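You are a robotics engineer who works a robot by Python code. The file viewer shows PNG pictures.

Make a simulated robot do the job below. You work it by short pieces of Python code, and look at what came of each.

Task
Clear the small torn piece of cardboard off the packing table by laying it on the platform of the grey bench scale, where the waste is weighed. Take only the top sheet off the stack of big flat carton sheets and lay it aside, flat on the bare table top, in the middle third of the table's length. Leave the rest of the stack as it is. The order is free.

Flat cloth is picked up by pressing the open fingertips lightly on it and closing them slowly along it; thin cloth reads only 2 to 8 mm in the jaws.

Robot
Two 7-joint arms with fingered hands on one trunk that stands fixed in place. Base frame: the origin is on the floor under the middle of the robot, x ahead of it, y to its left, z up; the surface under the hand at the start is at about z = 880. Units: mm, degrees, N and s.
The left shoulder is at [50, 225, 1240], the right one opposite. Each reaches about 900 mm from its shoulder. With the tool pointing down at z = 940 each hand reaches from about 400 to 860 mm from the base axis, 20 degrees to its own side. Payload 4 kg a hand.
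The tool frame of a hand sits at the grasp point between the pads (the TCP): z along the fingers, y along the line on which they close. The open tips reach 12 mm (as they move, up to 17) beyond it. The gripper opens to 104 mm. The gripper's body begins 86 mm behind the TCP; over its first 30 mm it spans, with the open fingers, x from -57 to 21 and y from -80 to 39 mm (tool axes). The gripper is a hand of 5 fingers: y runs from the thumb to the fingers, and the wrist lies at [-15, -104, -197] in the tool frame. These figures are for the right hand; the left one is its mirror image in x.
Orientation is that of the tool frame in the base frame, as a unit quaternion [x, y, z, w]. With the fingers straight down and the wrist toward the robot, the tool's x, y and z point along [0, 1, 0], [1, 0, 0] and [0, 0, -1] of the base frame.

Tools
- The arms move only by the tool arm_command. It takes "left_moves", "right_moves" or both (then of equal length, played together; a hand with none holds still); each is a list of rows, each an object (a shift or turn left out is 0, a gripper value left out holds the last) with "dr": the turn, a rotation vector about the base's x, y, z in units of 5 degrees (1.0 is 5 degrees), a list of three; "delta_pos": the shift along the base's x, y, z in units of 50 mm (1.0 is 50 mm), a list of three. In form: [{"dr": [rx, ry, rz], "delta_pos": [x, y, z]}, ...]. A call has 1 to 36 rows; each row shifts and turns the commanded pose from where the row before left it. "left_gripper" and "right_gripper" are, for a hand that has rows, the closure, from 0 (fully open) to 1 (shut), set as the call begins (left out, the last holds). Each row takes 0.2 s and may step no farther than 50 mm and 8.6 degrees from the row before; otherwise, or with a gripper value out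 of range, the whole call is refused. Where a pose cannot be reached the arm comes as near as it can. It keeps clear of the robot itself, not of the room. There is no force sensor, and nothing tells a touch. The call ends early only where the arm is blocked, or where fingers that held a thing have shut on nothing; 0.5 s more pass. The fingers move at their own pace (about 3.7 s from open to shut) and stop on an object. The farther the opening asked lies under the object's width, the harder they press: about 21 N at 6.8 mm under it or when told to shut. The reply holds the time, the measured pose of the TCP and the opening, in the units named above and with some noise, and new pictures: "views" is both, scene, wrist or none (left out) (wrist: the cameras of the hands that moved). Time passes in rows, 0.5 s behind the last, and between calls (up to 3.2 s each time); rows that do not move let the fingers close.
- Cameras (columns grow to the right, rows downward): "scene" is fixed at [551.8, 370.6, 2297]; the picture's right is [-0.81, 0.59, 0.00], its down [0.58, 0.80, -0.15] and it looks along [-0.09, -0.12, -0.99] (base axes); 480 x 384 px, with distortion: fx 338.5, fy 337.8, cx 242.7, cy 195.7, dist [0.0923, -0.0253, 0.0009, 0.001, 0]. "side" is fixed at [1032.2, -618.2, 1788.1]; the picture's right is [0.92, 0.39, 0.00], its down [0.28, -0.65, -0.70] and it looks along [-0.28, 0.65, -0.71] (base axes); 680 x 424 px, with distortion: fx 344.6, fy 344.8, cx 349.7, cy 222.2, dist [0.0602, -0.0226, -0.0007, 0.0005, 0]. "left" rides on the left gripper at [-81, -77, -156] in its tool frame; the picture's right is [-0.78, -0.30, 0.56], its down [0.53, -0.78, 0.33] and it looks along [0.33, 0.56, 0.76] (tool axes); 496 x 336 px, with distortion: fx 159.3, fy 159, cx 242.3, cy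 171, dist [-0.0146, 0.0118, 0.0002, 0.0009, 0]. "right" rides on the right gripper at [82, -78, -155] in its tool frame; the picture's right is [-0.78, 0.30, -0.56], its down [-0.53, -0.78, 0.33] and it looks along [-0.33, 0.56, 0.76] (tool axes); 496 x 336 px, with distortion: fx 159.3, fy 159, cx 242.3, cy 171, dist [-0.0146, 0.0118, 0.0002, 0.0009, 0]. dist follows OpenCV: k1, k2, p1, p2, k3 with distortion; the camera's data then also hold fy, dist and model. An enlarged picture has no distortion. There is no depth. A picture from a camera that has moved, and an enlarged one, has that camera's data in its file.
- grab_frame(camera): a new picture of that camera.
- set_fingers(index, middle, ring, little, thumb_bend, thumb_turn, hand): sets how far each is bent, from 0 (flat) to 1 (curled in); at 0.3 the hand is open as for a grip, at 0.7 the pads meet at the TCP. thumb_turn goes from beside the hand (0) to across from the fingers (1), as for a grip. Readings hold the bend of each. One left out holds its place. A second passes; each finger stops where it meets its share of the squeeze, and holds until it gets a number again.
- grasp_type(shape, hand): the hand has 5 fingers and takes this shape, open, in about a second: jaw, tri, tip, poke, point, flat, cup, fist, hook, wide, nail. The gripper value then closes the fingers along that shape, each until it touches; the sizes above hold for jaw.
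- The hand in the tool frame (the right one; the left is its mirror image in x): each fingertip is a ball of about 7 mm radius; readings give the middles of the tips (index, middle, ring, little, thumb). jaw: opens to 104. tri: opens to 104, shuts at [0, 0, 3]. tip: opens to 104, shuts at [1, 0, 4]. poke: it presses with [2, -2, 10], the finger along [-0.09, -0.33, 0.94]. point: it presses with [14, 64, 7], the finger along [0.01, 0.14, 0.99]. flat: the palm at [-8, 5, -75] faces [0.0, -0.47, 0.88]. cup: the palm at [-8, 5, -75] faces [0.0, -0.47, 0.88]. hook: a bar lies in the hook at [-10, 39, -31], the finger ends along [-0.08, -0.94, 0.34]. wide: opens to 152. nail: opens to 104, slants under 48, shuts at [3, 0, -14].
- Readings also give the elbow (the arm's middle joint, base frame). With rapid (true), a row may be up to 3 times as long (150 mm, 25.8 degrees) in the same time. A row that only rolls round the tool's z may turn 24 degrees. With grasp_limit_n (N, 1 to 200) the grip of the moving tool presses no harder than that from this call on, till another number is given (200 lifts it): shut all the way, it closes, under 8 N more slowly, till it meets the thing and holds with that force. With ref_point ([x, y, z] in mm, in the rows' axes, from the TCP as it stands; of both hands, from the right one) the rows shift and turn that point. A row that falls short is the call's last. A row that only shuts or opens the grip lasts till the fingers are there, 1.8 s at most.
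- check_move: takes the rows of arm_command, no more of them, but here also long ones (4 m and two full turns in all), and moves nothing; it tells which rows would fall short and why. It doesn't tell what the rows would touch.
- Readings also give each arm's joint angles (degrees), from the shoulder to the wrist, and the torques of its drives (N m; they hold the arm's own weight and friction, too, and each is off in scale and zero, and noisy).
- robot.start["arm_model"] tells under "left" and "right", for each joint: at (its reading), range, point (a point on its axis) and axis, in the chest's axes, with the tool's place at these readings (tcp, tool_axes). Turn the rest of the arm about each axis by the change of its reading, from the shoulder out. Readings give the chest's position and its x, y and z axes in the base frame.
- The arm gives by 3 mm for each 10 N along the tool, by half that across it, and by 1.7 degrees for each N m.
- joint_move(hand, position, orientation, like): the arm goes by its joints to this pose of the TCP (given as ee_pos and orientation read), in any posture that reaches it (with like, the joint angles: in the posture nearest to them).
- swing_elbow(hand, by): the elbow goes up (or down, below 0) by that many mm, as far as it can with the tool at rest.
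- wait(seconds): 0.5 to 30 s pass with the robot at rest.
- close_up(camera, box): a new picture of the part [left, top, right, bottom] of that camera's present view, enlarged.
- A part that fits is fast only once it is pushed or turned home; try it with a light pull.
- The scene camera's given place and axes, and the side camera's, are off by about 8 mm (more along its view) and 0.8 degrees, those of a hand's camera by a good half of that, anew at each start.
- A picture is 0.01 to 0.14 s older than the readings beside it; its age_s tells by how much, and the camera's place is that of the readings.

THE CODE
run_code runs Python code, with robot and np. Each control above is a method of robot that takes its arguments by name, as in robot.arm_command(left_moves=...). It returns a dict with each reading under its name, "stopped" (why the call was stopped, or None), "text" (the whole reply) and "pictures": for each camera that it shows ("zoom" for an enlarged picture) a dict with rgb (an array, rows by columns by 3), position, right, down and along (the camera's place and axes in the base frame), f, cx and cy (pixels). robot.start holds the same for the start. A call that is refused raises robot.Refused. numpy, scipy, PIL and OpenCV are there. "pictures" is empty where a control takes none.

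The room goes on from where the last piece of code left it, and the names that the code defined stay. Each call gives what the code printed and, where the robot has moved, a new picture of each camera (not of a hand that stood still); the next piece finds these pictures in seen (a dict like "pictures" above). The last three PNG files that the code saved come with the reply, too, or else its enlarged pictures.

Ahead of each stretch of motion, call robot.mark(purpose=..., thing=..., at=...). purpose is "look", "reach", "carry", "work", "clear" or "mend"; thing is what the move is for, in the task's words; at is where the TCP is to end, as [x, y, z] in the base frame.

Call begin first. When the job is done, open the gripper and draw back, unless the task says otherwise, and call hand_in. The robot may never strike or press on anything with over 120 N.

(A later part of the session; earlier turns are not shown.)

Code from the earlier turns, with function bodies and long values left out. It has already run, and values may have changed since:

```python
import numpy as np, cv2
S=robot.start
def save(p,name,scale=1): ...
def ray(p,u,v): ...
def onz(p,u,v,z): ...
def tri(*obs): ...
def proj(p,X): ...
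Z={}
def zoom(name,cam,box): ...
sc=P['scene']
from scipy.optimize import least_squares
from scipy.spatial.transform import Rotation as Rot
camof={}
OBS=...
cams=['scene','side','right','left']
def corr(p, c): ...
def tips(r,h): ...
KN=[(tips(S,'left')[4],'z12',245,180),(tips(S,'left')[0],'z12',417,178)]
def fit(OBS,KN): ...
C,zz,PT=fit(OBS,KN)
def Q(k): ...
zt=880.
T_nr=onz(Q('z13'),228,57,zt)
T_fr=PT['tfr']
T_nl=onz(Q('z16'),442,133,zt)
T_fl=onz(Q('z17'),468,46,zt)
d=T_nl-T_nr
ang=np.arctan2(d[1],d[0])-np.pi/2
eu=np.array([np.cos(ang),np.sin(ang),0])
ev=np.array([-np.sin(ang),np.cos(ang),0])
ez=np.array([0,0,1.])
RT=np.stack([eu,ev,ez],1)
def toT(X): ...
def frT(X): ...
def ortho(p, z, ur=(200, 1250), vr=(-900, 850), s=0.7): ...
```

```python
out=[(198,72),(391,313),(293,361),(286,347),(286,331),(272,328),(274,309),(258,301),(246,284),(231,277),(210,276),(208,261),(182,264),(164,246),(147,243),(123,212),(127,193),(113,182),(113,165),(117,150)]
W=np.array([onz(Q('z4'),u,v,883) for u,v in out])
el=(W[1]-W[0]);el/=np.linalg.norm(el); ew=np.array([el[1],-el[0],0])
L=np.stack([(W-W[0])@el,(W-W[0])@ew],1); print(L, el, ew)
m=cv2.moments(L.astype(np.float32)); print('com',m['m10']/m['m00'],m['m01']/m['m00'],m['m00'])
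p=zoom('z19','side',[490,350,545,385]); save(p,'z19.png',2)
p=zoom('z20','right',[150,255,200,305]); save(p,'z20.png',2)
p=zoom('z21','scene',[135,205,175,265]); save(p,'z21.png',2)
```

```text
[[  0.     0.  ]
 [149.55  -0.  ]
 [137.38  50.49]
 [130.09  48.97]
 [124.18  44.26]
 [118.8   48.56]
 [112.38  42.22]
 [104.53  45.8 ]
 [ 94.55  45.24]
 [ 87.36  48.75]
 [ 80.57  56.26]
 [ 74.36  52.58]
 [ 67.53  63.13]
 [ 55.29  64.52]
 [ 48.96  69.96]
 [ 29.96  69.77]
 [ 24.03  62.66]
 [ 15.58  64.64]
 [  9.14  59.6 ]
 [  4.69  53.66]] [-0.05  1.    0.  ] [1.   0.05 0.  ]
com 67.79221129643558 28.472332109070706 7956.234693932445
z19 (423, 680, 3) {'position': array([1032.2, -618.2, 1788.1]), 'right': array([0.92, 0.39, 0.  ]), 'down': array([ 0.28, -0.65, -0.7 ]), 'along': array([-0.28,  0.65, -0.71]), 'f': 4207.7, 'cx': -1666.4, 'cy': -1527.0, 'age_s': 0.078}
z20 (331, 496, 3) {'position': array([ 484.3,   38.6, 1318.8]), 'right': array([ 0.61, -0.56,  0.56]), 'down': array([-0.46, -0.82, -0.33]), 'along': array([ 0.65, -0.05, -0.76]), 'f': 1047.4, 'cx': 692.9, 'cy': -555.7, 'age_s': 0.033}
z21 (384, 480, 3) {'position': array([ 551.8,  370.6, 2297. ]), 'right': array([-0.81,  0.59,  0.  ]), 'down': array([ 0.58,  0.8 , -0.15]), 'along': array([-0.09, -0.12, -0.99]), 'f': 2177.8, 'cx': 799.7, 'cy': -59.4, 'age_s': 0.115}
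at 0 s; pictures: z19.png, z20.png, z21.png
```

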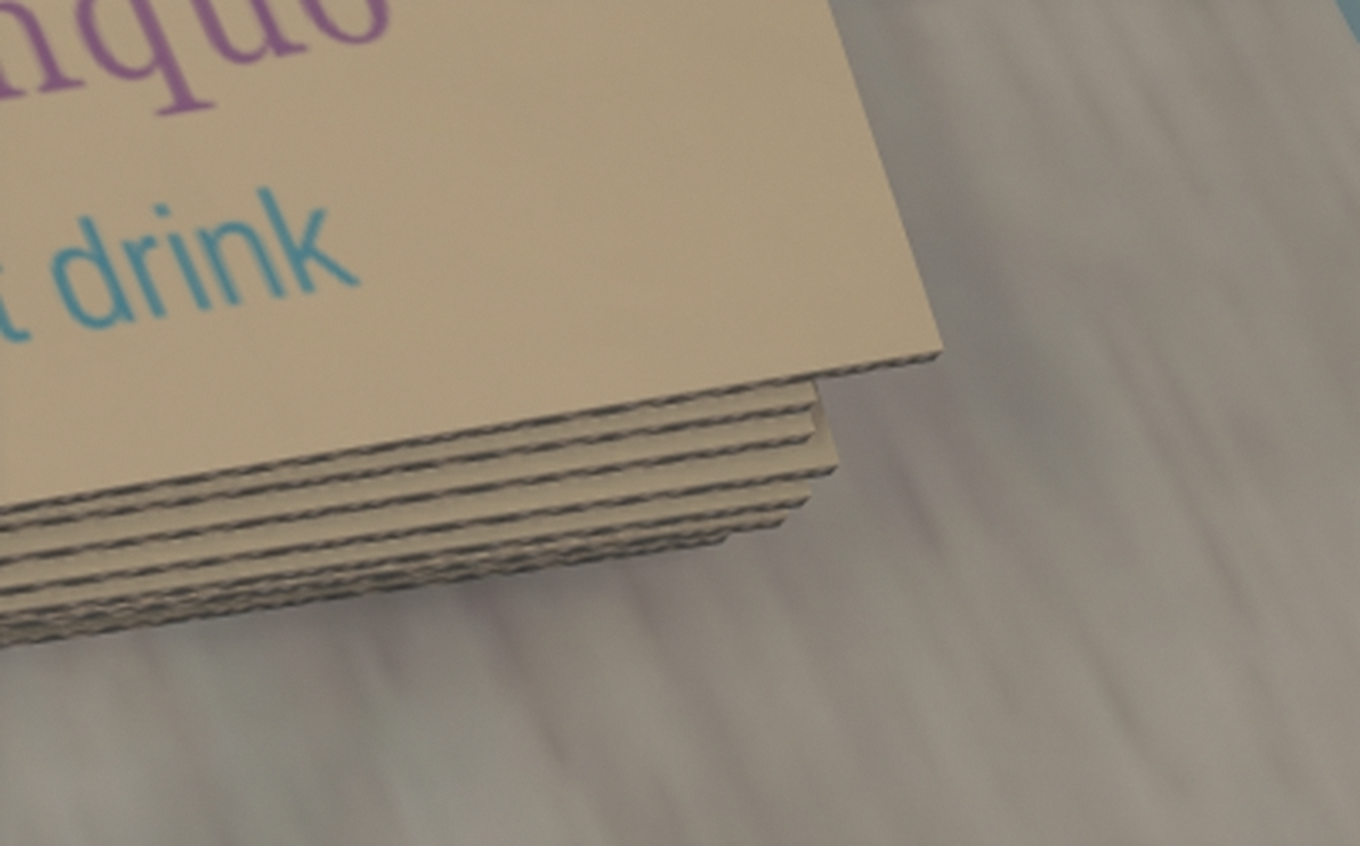

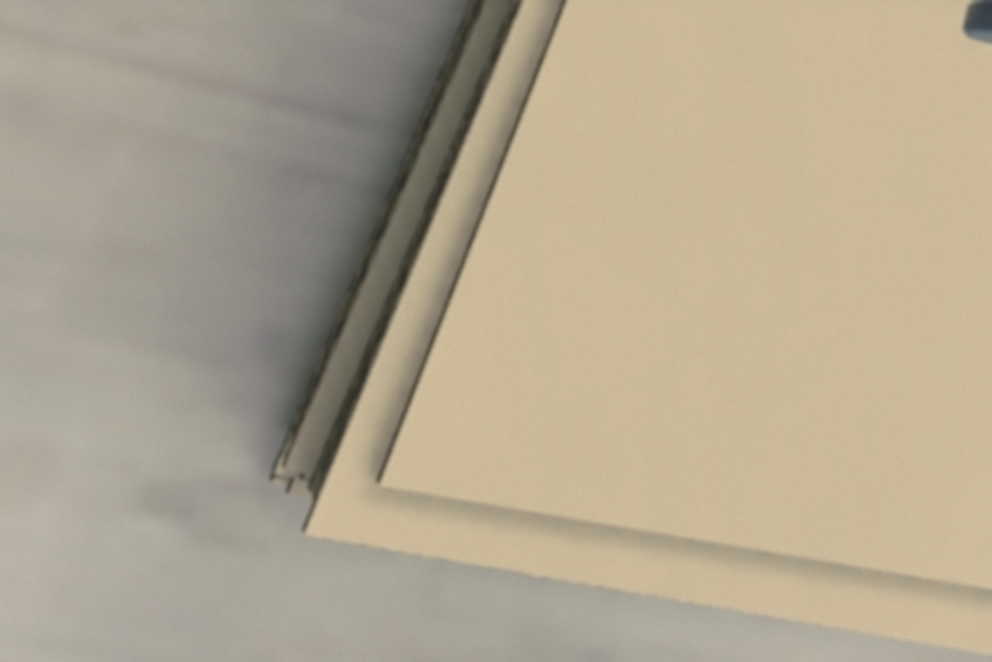

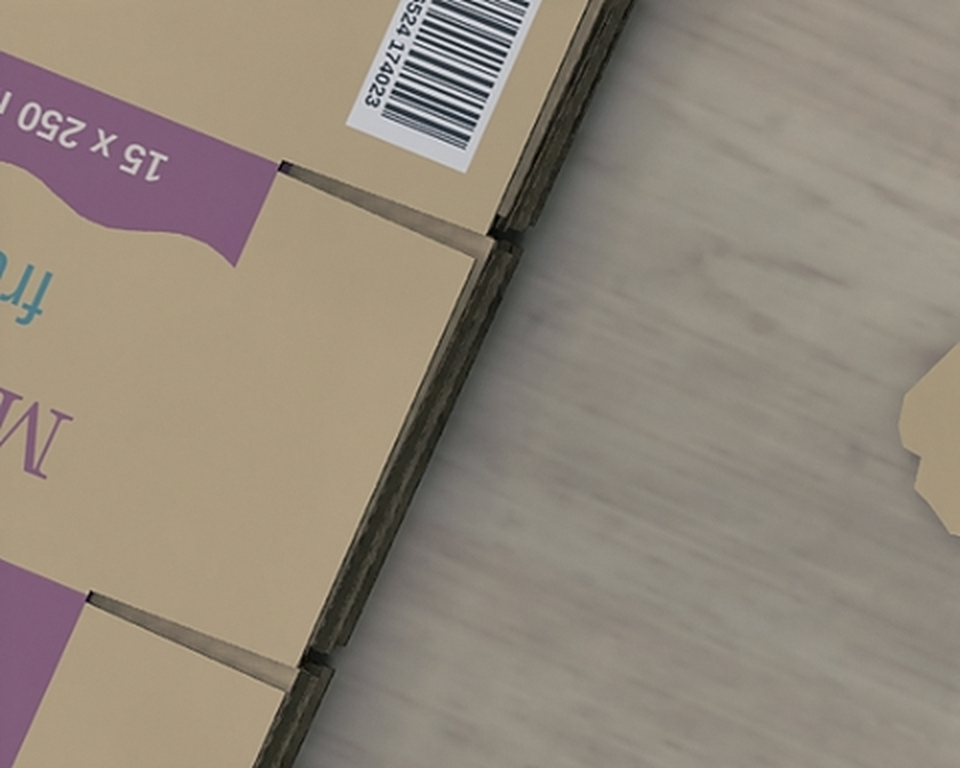

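```python
CMD={h:[np.array(S[h+'_ee_pos'],float),Rot.from_quat(S[h+'_orientation'])] for h in('left','right')}
LOG=[S]
def Rdown(yaw):
    a=np.radians(yaw); y=np.array([np.cos(a),np.sin(a),0]); z=np.array([0,0,-1.])
    return Rot.from_matrix(np.stack([np.cross(y,z),y,z],1))
def rows_from(h,poses,start=None):
    p,R=start or CMD[h]; rows=[]
    for q,Rq in poses:
        rows.append({'delta_pos':[float(a) for a in (np.array(q)-p)/50],'dr':[float(a) for a in np.degrees((Rq*R.inv()).as_rotvec())/5]})
        p,R=np.array(q,float),Rq
    return rows
def ease(n):
    t=np.arange(1,n+1)/n
    return 0.5*t+0.5*(3*t**2-2*t**3)
def bez(ctrl,t):
    P_=[np.array(c,float) for c in ctrl]
    while len(P_)>1: P_=[(1-t)*a+t*b for a,b in zip(P_[:-1],P_[1:])]
    return P_[0]
def path(h,ctrl,R1=None,n=10,start=None):
    p0,R0=start or CMD[h]; R1=R0 if R1 is None else R1
    rv=(R1*R0.inv()).as_rotvec()
    return [(bez([p0]+list(ctrl),t),Rot.from_rotvec(rv*t)*R0) for t in ease(n)]
def show(r,h):
    print('t',r['clock'],'stopped',r['stopped'])
    print(h,'pos',r[h+'_ee_pos'],'cmd',CMD[h][0],'rot err',np.degrees((Rot.from_quat(r[h+'_orientation'])*CMD[h][1].inv()).as_rotvec()),'open',r[h+'_opening'])
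    print(' bend',r[h+'_bend'],'tips',r[h+'_fingertips']); print(' q',r[h+'_joint angles'],'tau',r[h+'_joint torques'],'elbow',r[h+'_elbow'])
def go(left=None,right=None,**kw):
    a={}
    if left is not None: a['left_moves']=rows_from('left',left)
    if right is not None: a['right_moves']=rows_from('right',right)
    r=robot.arm_command(**a,**kw); LOG.append(r)
    for h,ps in(('left',left),('right',right)):
        if ps is not None: CMD[h]=[np.array(ps[-1][0],float),ps[-1][1]]; show(r,h)
    return r
G=PT['A']+el*98+ew*22.7
yawp=np.degrees(np.arctan2(ew[1],ew[0])); Rp=Rdown(yawp)
print(G,yawp)
hov=np.r_[G[:2],935]-Rp.apply([-2,0,0])
ps=path('left',[np.r_[hov[:2],1060],hov],Rp,n=14)
print(robot.check_move(left_moves=rows_from('left',ps))['text'])
robot.mark(purpose='reach',thing='small torn piece of cardboard',at=[float(G[0]),float(G[1]),888.])
r=robot.grasp_type(shape='nail',hand='left'); show(r,'left')
r=go(left=ps,left_gripper=0.45)
p=zoom('h1','left',[170,110,350,290])
```

```text
[661.5  290.02 882.92] 2.8379406298998333
every row is in reach
left fingertips at the last pose, as now bent (base frame): [[719.0, 289.0, 932.0], [719.0, 306.0, 931.0], [719.0, 324.0, 935.0], [716.0, 338.0, 954.0], [602.0, 290.0, 933.0]]
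t 0.9 stopped None
left pos [361.2, 444.3, 1133.7] cmd [ 361.2  444.4 1133.6] rot err [0. 0. 0.] open 103.0
 bend [0.31, 0.9, 0.93, 0.92, 0.3, 0.97] tips [[-0.6, 57.6, 3.2], [9.2, -4.5, -41.9], [25.1, -6.7, -53.1], [36.4, -7.8, -54.7], [0.2, -58.6, 2.0]]
 q [46.3, 115.9, -37.4, 135.4, 78.5, -65.3, 61.9] tau [1.57, 6.96, 9.65, -2.11, -0.64, 0.47, 0.0] elbow [-44.2, 543.8, 1349.9]
t 4.1 stopped None
left pos [661.0, 291.8, 935.9] cmd [661.41 292.01 935.  ] rot err [-0.09  0.24  0.08] open 57.6
 bend [0.53, 0.93, 0.95, 0.96, 0.38, 1.0] tips [[-0.1, 34.3, -6.3], [8.6, -4.0, -46.7], [24.3, -6.3, -56.0], [36.9, -8.5, -62.5], [-0.5, -36.4, -8.4]]
 q [48.9, 41.3, -43.5, 86.4, 39.1, -71.2, 33.1] tau [10.62, 4.24, 10.79, 3.45, -0.49, 0.95, -0.03] elbow [265.8, 442.7, 1071.1]
h1 (331, 496, 3) {'position': array([ 588.2,  206.3, 1092.3]), 'right': array([-0.26, -0.79, -0.56]), 'down': array([-0.8 ,  0.5 , -0.33]), 'along': array([ 0.54,  0.36, -0.76]), 'f': 290.7, 'cx': 215.7, 'cy': 111.9, 'age_s': 0.039}
at 4 s; pictures: scene, left, side, h1.png
```

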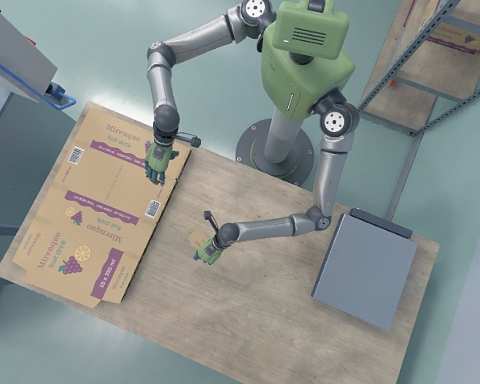

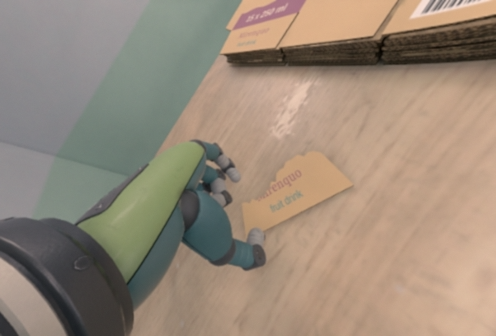

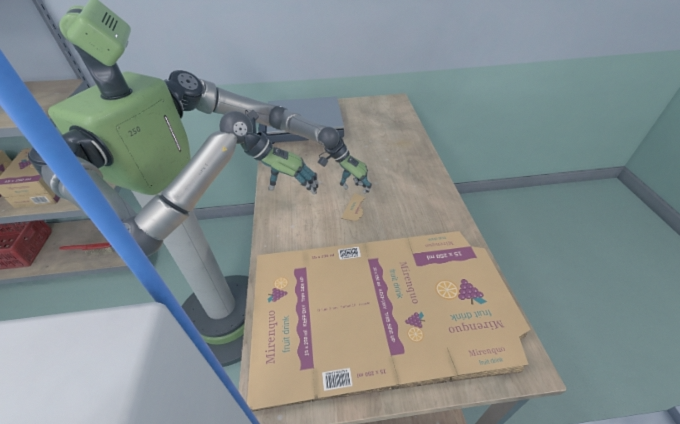

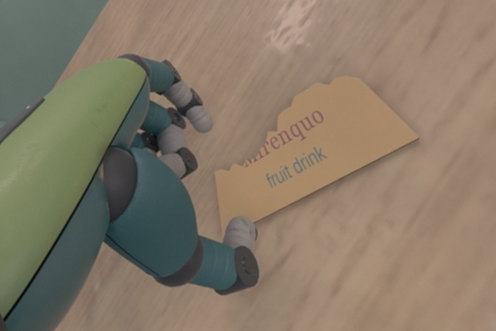

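```python
camof['h1']='left'
OBS['A'][1].append(('h1',419,137)); OBS['C'][1].append(('h1',214.5,170))
p=zoom('h2','left',[210,0,400,90]); save(p,'h2.png',2); camof['h2']='left'
p=zoom('h3','side',[325,160,395,225]); camof['h3']='side'
im=cv2.resize(np.ascontiguousarray(p['rgb']),None,fx=2,fy=2,interpolation=cv2.INTER_CUBIC)
for u,v in proj(Q('h3'),tips(r,'left')[[0,4]]): cv2.circle(im,(int(2*u+1),int(2*v+1)),3,(255,0,0),-1)
save(im,'h3.png')
im=cv2.resize(np.ascontiguousarray(Z['h1']['rgb']),None,fx=2,fy=2,interpolation=cv2.INTER_CUBIC)
for u,v in proj(Q('h1'),np.r_[tips(r,'left')[[0,4]],W]): cv2.circle(im,(int(2*u+1),int(2*v+1)),3,(255,0,0),-1)
save(im,'h1b.png')
```

```text
h2 (331, 496, 3) {'position': array([ 588.2,  206.3, 1092.3]), 'right': array([-0.26, -0.79, -0.56]), 'down': array([-0.8 ,  0.5 , -0.33]), 'along': array([ 0.54,  0.36, -0.76]), 'f': 416.1, 'cx': 84.9, 'cy': 450.0, 'age_s': 0.039}
h3 (423, 680, 3) {'position': array([1032.2, -618.2, 1788.1]), 'right': array([0.92, 0.39, 0.  ]), 'down': array([ 0.28, -0.65, -0.7 ]), 'along': array([-0.28,  0.65, -0.71]), 'f': 2251.6, 'cx': 272.5, 'cy': 404.9, 'age_s': 0.127}
at 4 s; pictures: h2.png, h3.png, h1b.png
```

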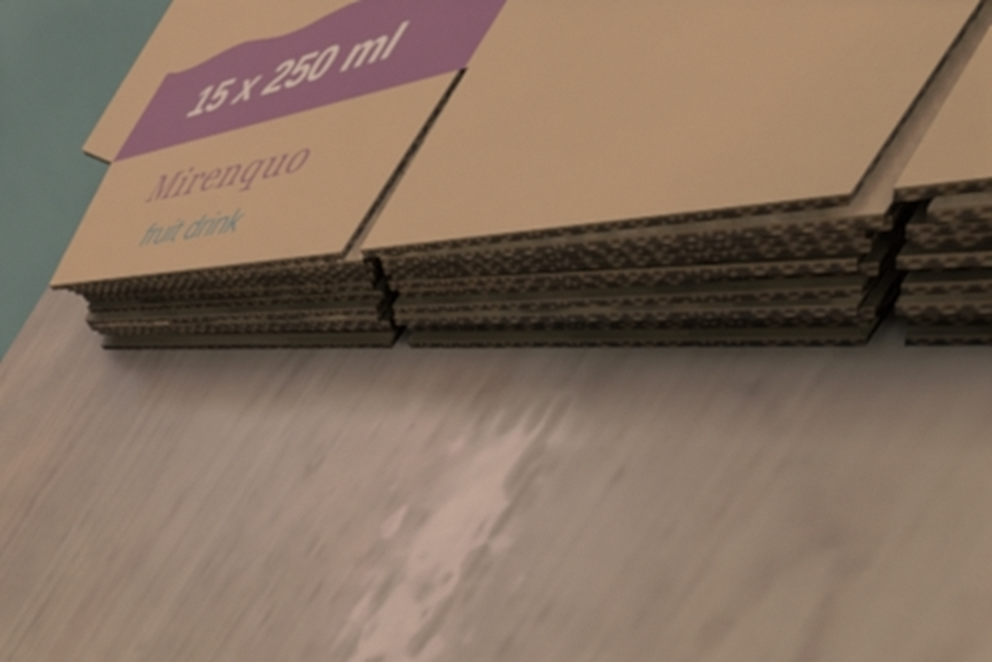

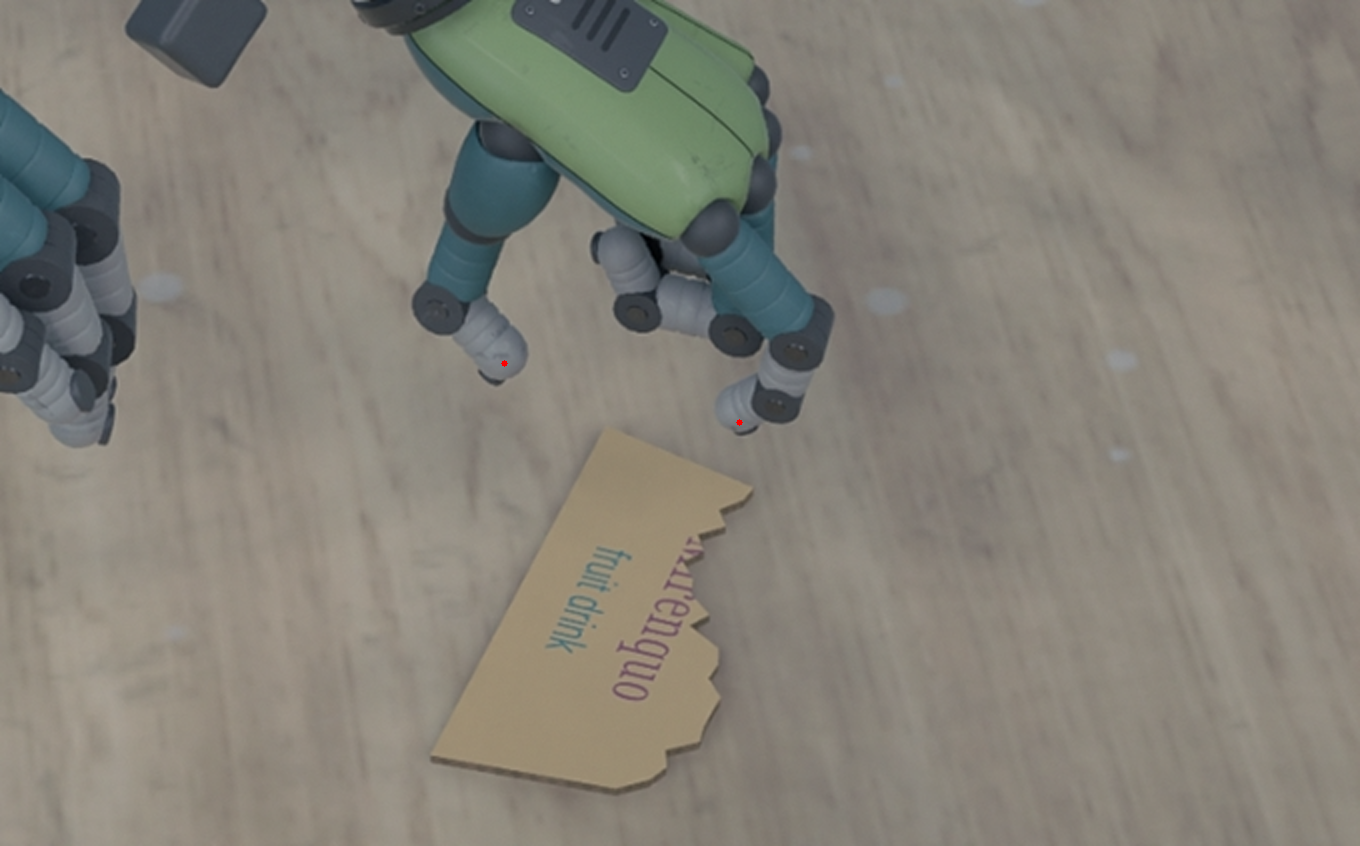

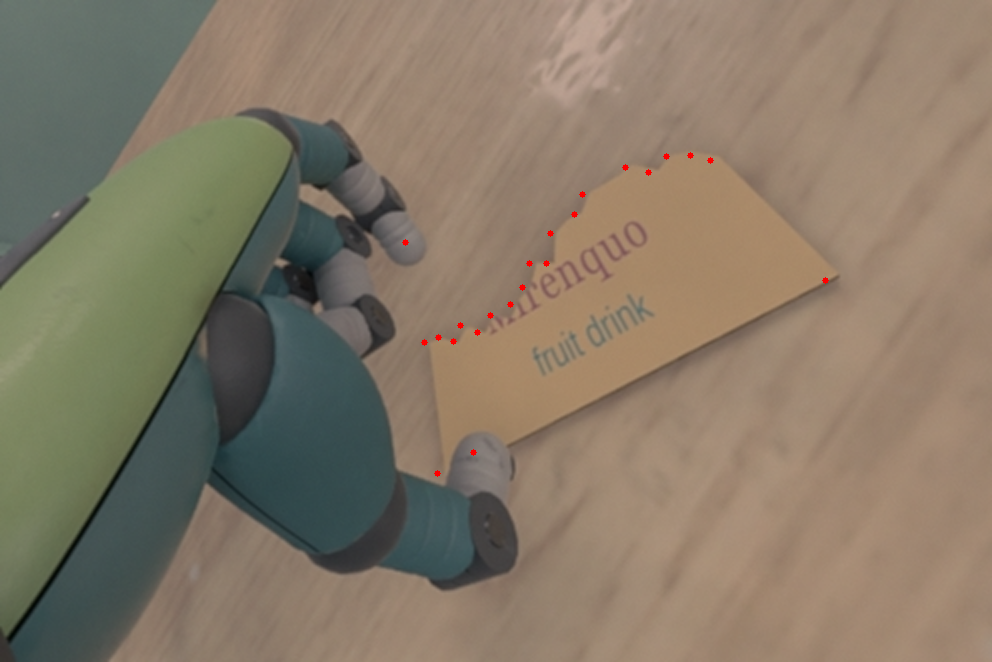

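```python
OBS['fl'][1].append(('h2',25.5,142)); OBS['flt'][1].append(('h2',41.5,74.5)); OBS['sl3'][1].append(('h2',231,34))
tl=tips(r,'left')
KN+= [(tl[0],'h3',369,203),(tl[4],'h3',251,177),(tl[0],'h1',203,122),(tl[4],'h1',240,230)]
C,zz,PT=fit(OBS,KN)
print(C,zz)
for n in ['A','B','C','nl','fl','k1']: print(n,PT[n],toT(PT[n]))
print(onz(Q('h1'),419,137,zz['p']),onz(Q('h1'),214.5,170,zz['p']))
```

```text
rms 0.47172285286734333 2.0563939992479687 sd [2.25 2.25 3.17 1.12 1.57 1.2  1.82]
{'scene': array([-0.5 , -2.83, -0.44, -0.1 ,  0.2 ,  0.39]), 'side': array([-0.73,  4.06,  3.14, -0.53, -0.31,  0.45]), 'right': array([ 4.92,  1.34, -3.29,  0.01,  0.1 , -0.16]), 'left': array([-4.94,  0.7 , 10.18,  0.27, -0.05,  0.17])} {'t': np.float64(878.1091817508056), 'p': np.float64(881.6091817508056), 's': np.float64(915.1780136488604), 'k': np.float64(945.9249869399667)}
A [644.83 189.11 881.61] [ 651.28 -165.55  881.61]
B [637.06 338.78 881.61] [720.8  -32.78 881.61]
C [688.65 329.61 881.61] [760.52 -66.94 881.61]
nl [486.28 -96.86 915.18] [ 369.21 -330.96  915.18]
fl [1055.75  255.31  915.18] [1038.65 -317.8   915.18]
k1 [442.38 679.96 945.92] [726.95 359.99 945.92]
[644.51 188.52 881.61] [689.1  329.61 881.61]
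at 4 s; pictures: none, as the robot has not moved
```

```python
G=PT['A']+el*98+ew*22.9
g=np.r_[G[:2],880.0]-Rp.apply([-0.8,-1,0])
print(g)
r=go(left=path('left',[np.r_[g[:2],905],np.r_[g[:2],886],g],n=7))
p=zoom('h4','left',[190,130,310,260]); save(p,'h4.png',2)
p=zoom('h5','side',[330,180,385,225]); save(p,'h5.png',2)
```

```text
[663.81 288.98 880.  ]
t 5.9 stopped None
left pos [661.6, 288.8, 881.8] cmd [663.81 288.98 880.  ] rot err [-0.01  0.32  0.08] open 57.2
 bend [0.53, 0.93, 0.95, 0.96, 0.38, 1.0] tips [[-0.1, 34.3, -6.3], [8.6, -4.0, -46.7], [24.3, -6.3, -56.0], [36.9, -8.5, -62.5], [-1.0, -36.9, -8.1]]
 q [45.1, 39.2, -44.5, 82.3, 35.8, -65.1, 33.3] tau [10.65, 3.92, 9.28, 3.42, -0.46, 0.58, -0.02] elbow [258.5, 436.4, 1051.2]
h4 (331, 496, 3) {'position': array([ 591.4,  202.1, 1037.8]), 'right': array([-0.26, -0.79, -0.55]), 'down': array([-0.8 ,  0.49, -0.33]), 'along': array([ 0.53,  0.36, -0.76]), 'f': 402.9, 'cx': 228.6, 'cy': 104.0, 'age_s': 0.027}
h5 (423, 680, 3) {'position': array([1032.2, -618.2, 1788.1]), 'right': array([0.92, 0.39, 0.  ]), 'down': array([ 0.28, -0.65, -0.7 ]), 'along': array([-0.28,  0.65, -0.71]), 'f': 3246.8, 'cx': 266.6, 'cy': 396.8, 'age_s': 0.115}
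at 6 s; pictures: scene, left, side, h4.png, h5.png
```

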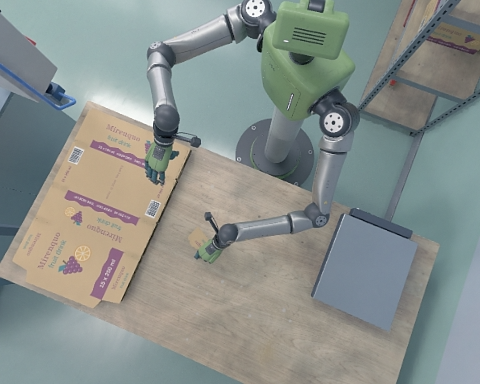

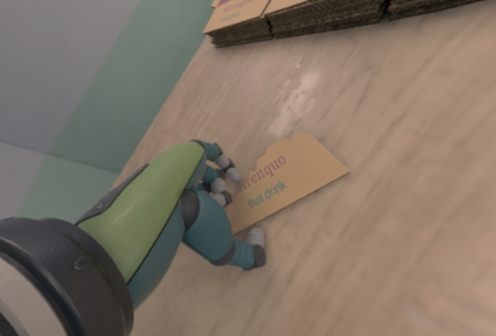

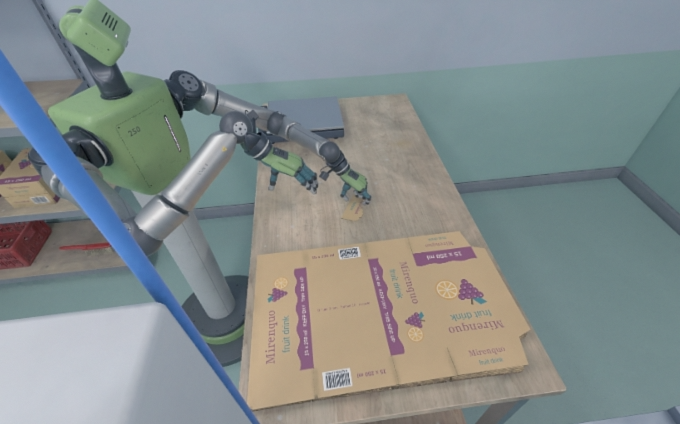

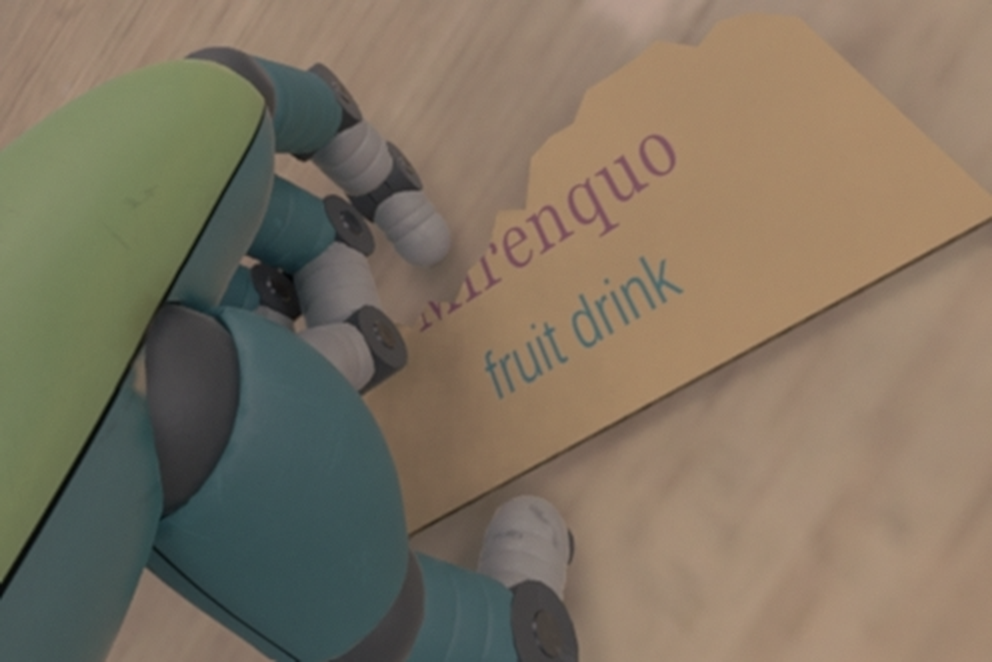

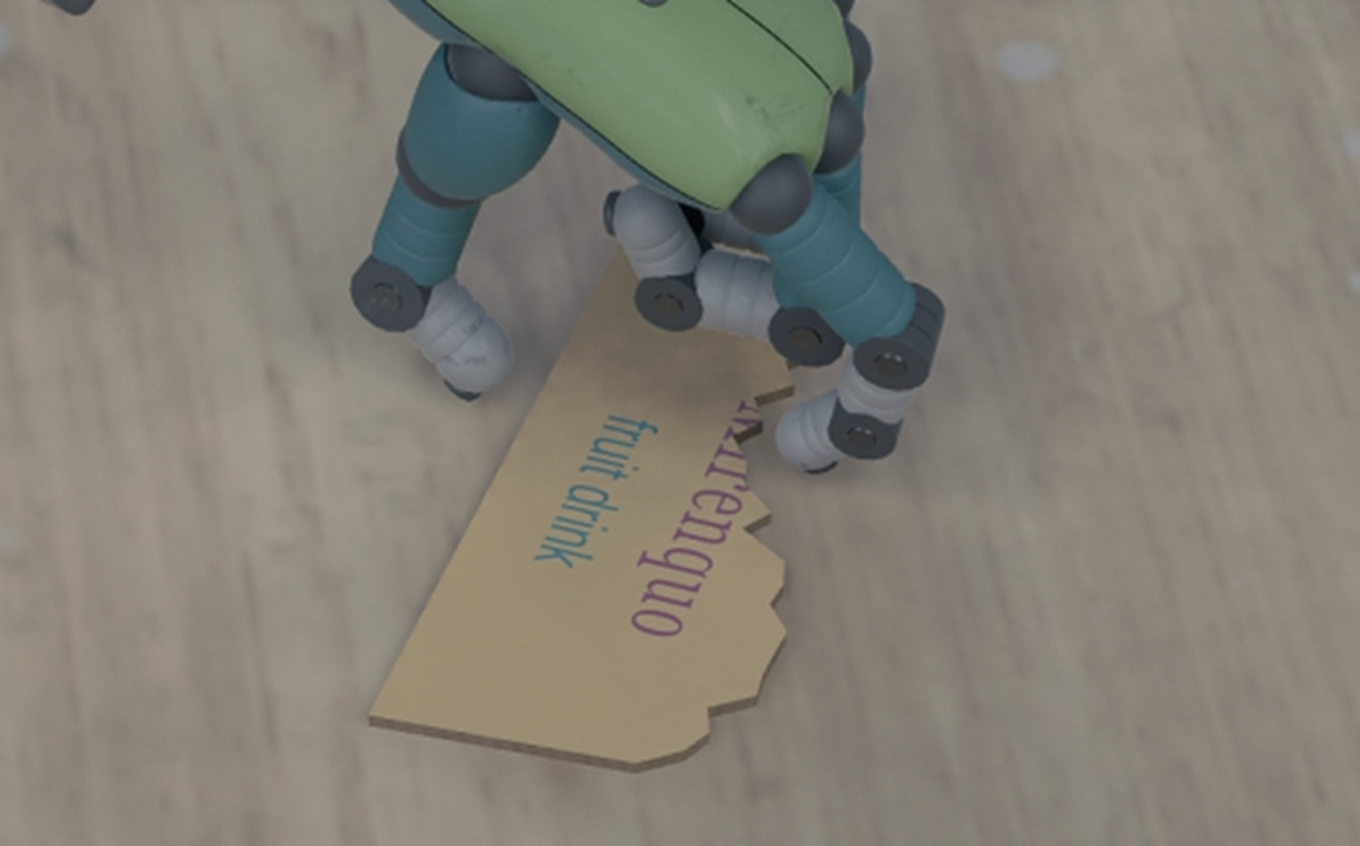

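```python
g2=g+[0.5,0,-3]
r=go(left=path('left',[g2],n=3),left_gripper=0.52,grasp_limit_n=5)
print(tips(r,'left')[[0,4]])
p=zoom('h4','left',[190,130,310,260]); save(p,'h4.png',2)
p=zoom('h5','side',[330,180,385,225]); save(p,'h5.png',2)
```

```text
t 7.4 stopped None
left pos [662.8, 288.8, 876.7] cmd [664.31 288.98 877.  ] rot err [-0.01  0.32  0.08] open 53.0
 bend [0.61, 0.96, 0.98, 0.99, 0.38, 1.0] tips [[-1.2, 29.3, -11.2], [8.9, -3.7, -52.3], [24.8, -7.0, -60.4], [35.9, -7.4, -66.0], [0.3, -30.1, -11.1]]
 q [44.8, 39.1, -44.6, 82.0, 35.5, -64.6, 33.4] tau [10.81, 3.55, 9.86, 3.82, -0.35, 0.83, -0.01] elbow [260.2, 436.1, 1050.0]
[[692.19 289.09 887.73]
 [632.79 287.57 887.97]]
h4 (331, 496, 3) {'position': array([ 589.3,  203.7, 1032.9]), 'right': array([-0.26, -0.79, -0.56]), 'down': array([-0.8 ,  0.5 , -0.33]), 'along': array([ 0.54,  0.36, -0.76]), 'f': 402.9, 'cx': 228.6, 'cy': 104.0, 'age_s': 0.026}
h5 (423, 680, 3) {'position': array([1032.2, -618.2, 1788.1]), 'right': array([0.92, 0.39, 0.  ]), 'down': array([ 0.28, -0.65, -0.7 ]), 'along': array([-0.28,  0.65, -0.71]), 'f': 3246.8, 'cx': 266.6, 'cy': 396.8, 'age_s': 0.08}
at 7 s; pictures: scene, left, side, h4.png, h5.png
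```

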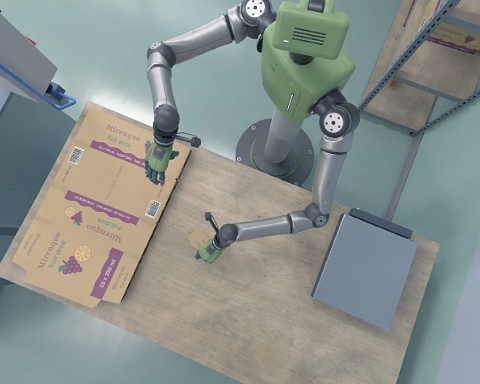

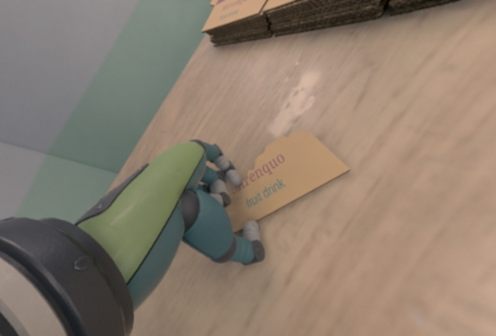

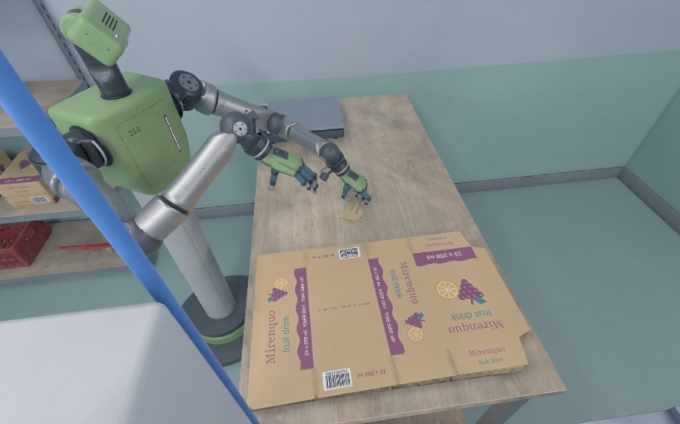

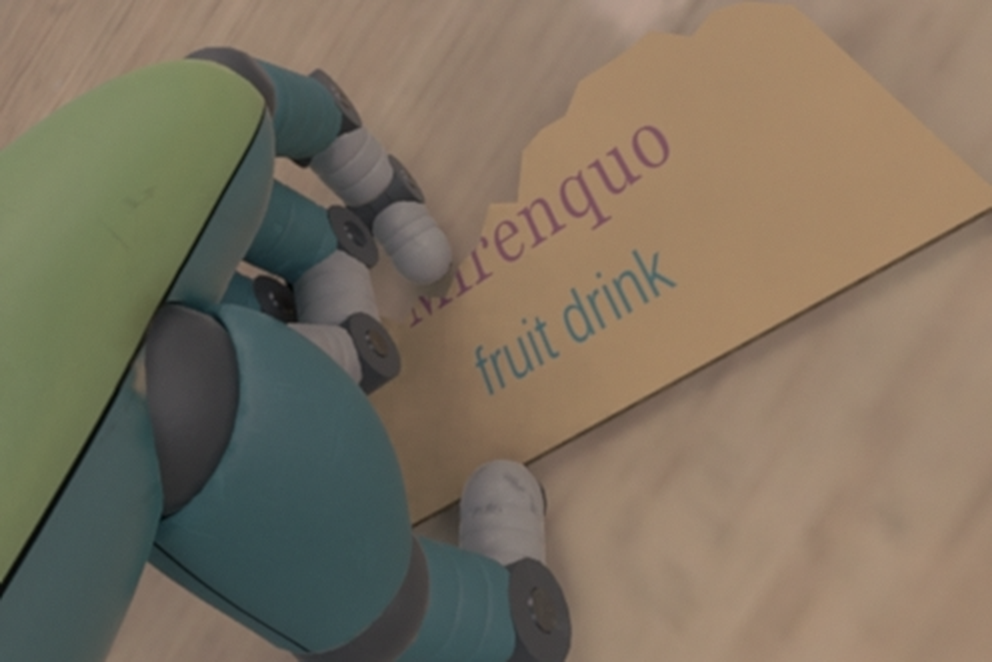

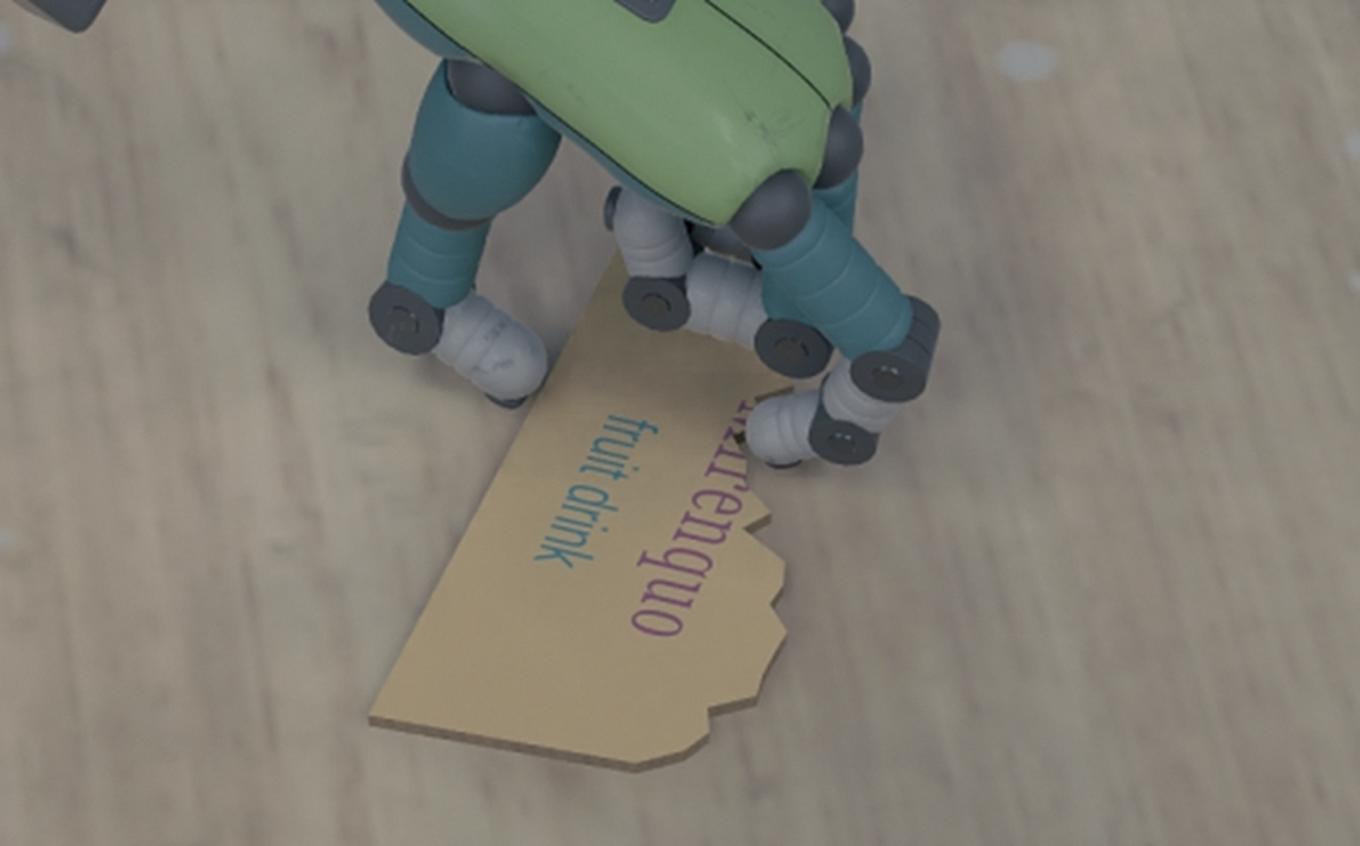

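```python
g3=g2+[0,0,-2.5]
r=go(left=path('left',[g3],n=2))
print(tips(r,'left')[[0,4]])
p=zoom('h5','side',[330,180,385,225]); save(p,'h5.png',2)
def meanread(h,n=8):
    rs=[robot.grab_frame(camera=h) for i in range(n)]
    return rs
rs=meanread('left',2); print(rs[0].keys(), rs[0]['text'], rs[1]['pictures']['left']['position'], rs[0]['pictures']['left']['position'])
```

```text
t 8.2 stopped None
left pos [662.1, 289.7, 875.5] cmd [664.31 288.98 874.5 ] rot err [-0.01  0.32  0.08] open 49.6
 bend [0.59, 0.93, 0.95, 0.96, 0.38, 1.0] tips [[-1.1, 31.6, -13.0], [8.4, -3.7, -47.1], [24.3, -6.7, -57.2], [36.0, -7.6, -61.8], [-1.1, -33.5, -13.3]]
 q [44.6, 39.0, -44.6, 81.8, 35.4, -64.3, 33.4] tau [10.32, 4.21, 9.85, 4.18, -0.4, 0.82, 0.0] elbow [257.1, 434.4, 1048.7]
[[693.79 290.21 888.32]
 [628.78 286.9  888.99]]
h5 (423, 680, 3) {'position': array([1032.2, -618.2, 1788.1]), 'right': array([0.92, 0.39, 0.  ]), 'down': array([ 0.28, -0.65, -0.7 ]), 'along': array([-0.28,  0.65, -0.71]), 'f': 3246.8, 'cx': 266.6, 'cy': 396.8, 'age_s': 0.079}
dict_keys(['stopped', 'text', 'taken', 'pictures']) taken [ 589.4  203.6 1032.7] [ 589.4  203.6 1032.7]
at 8 s; pictures: scene, left, side, h5.png
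```

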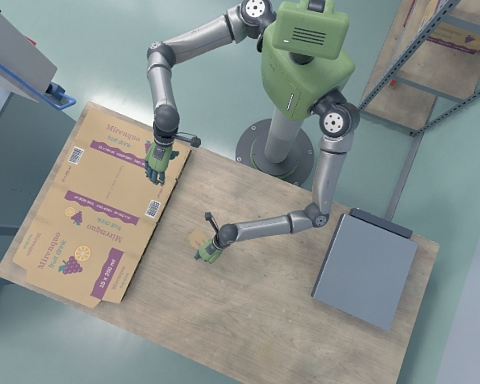

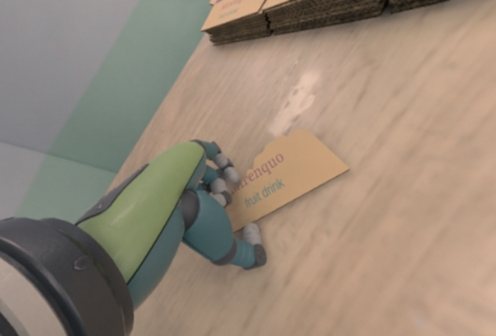

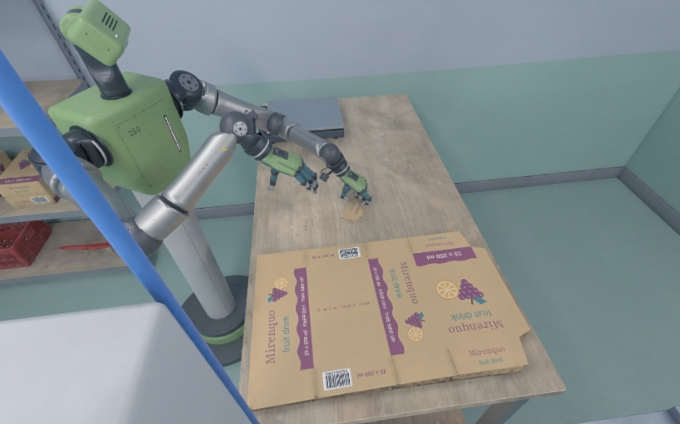

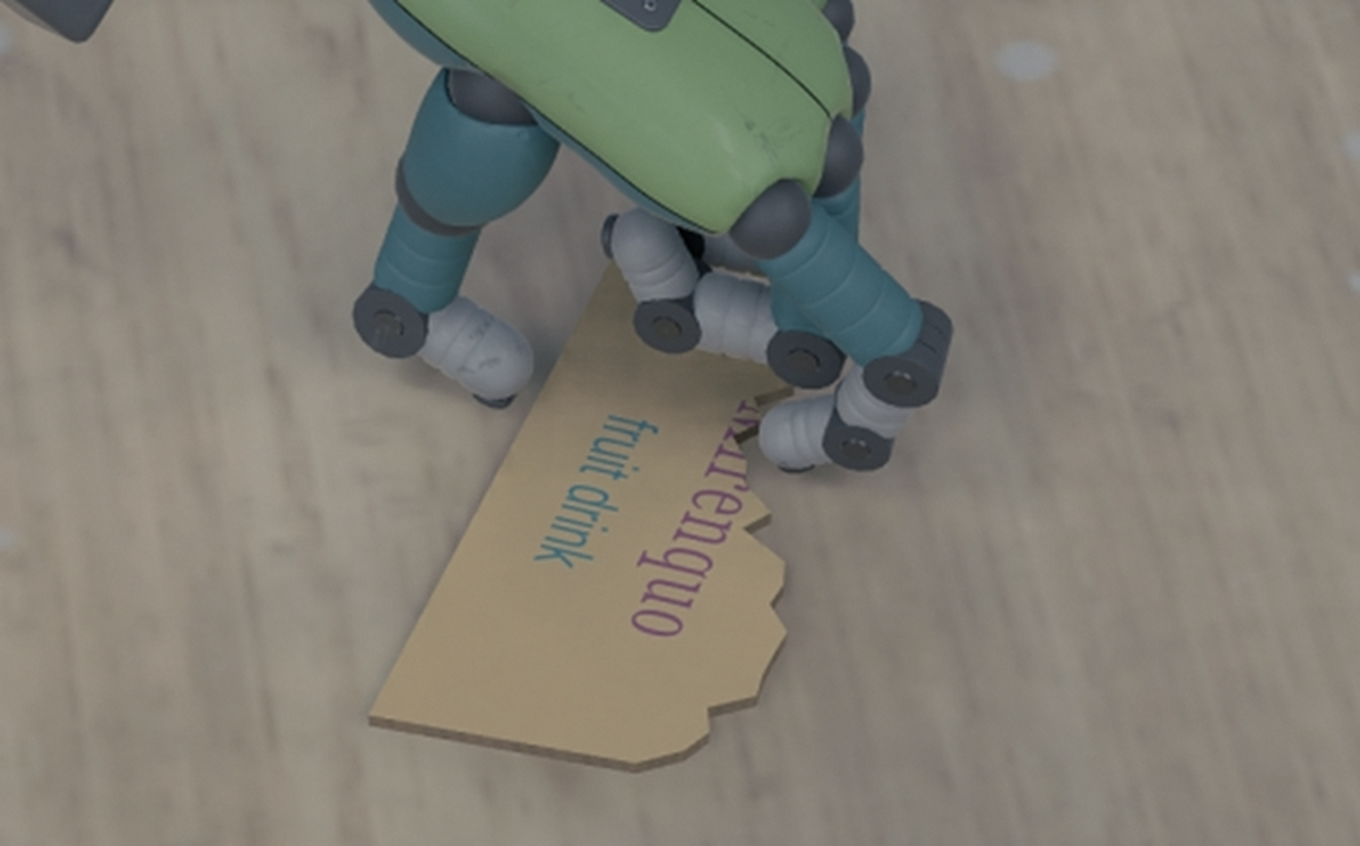

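```python
g4=g3+[0,0,-2.2]
r=go(left=path('left',[g4],n=2))
print(tips(r,'left')[[0,4]])
p=zoom('h5','side',[330,180,385,225]); save(p,'h5.png',2)
```

```text
t 8.7 stopped None
left pos [662.2, 289.7, 875.2] cmd [664.31 288.98 872.3 ] rot err [ 0.    0.   -0.08] open 49.7
 bend [0.59, 0.93, 0.95, 0.96, 0.38, 1.0] tips [[-1.1, 31.6, -13.0], [8.4, -3.7, -47.1], [24.3, -6.7, -57.2], [36.0, -7.6, -61.8], [-1.1, -33.5, -13.3]]
 q [44.6, 38.9, -44.6, 81.8, 35.3, -64.1, 33.4] tau [9.39, 3.2, 8.75, 3.25, -0.36, 0.75, 0.0] elbow [257.1, 434.4, 1048.7]
[[693.82 290.12 888.2 ]
 [628.79 286.99 888.5 ]]
h5 (423, 680, 3) {'position': array([1032.2, -618.2, 1788.1]), 'right': array([0.92, 0.39, 0.  ]), 'down': array([ 0.28, -0.65, -0.7 ]), 'along': array([-0.28,  0.65, -0.71]), 'f': 3246.8, 'cx': 266.6, 'cy': 396.8, 'age_s': 0.112}
at 9 s; pictures: scene, side, h5.png
```

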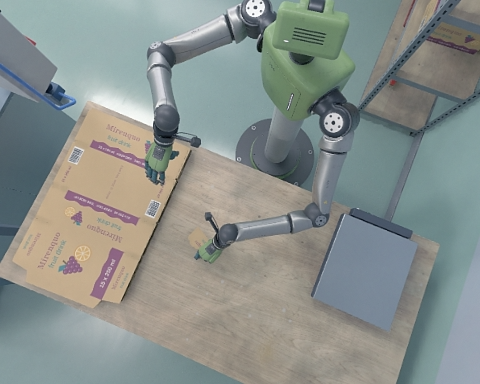

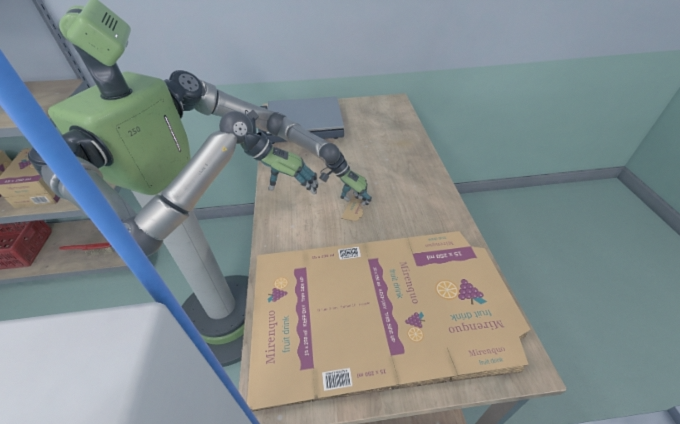

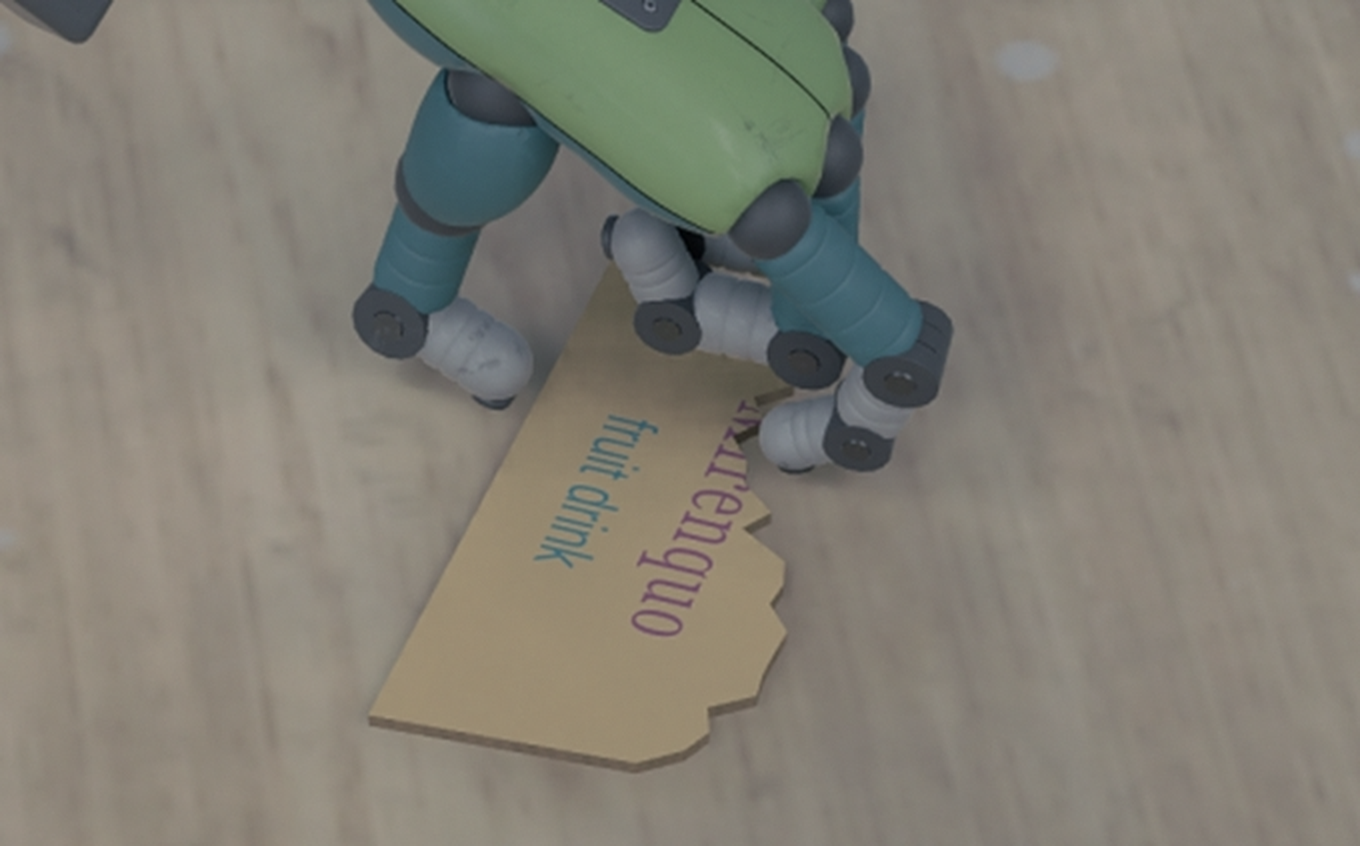

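```python
r=go(left=[tuple(CMD['left'])],left_gripper=1.0,grasp_limit_n=5)
print(tips(r,'left')[[0,4]])
p=zoom('h4','left',[190,130,310,260]); save(p,'h4.png',2)
p=zoom('h5','side',[330,180,385,225]); save(p,'h5.png',2)
```

```text
t 10.0 stopped None
left pos [664.2, 289.6, 874.2] cmd [664.31 288.98 872.3 ] rot err [-0.08 -0.08 -0.08] open 40.0
 bend [0.65, 0.95, 0.97, 0.99, 0.43, 1.0] tips [[-1.7, 26.2, -13.6], [8.6, -4.3, -51.6], [25.7, -7.1, -59.4], [36.2, -8.1, -65.5], [-1.9, -28.6, -14.7]]
 q [44.5, 38.8, -44.6, 81.6, 35.2, -64.0, 33.4] tau [9.71, 3.66, 8.38, 3.57, -0.16, 0.39, -0.04] elbow [257.2, 435.1, 1047.4]
[[690.43 289.18 887.84]
 [635.7  286.35 888.86]]
h4 (331, 496, 3) {'position': array([ 591.1,  202.1, 1030. ]), 'right': array([-0.26, -0.79, -0.56]), 'down': array([-0.8 ,  0.49, -0.33]), 'along': array([ 0.54,  0.36, -0.76]), 'f': 402.9, 'cx': 228.6, 'cy': 104.0, 'age_s': 0.023}
h5 (423, 680, 3) {'position': array([1032.2, -618.2, 1788.1]), 'right': array([0.92, 0.39, 0.  ]), 'down': array([ 0.28, -0.65, -0.7 ]), 'along': array([-0.28,  0.65, -0.71]), 'f': 3246.8, 'cx': 266.6, 'cy': 396.8, 'age_s': 0.077}
at 10 s; pictures: scene, left, side, h4.png, h5.png
```

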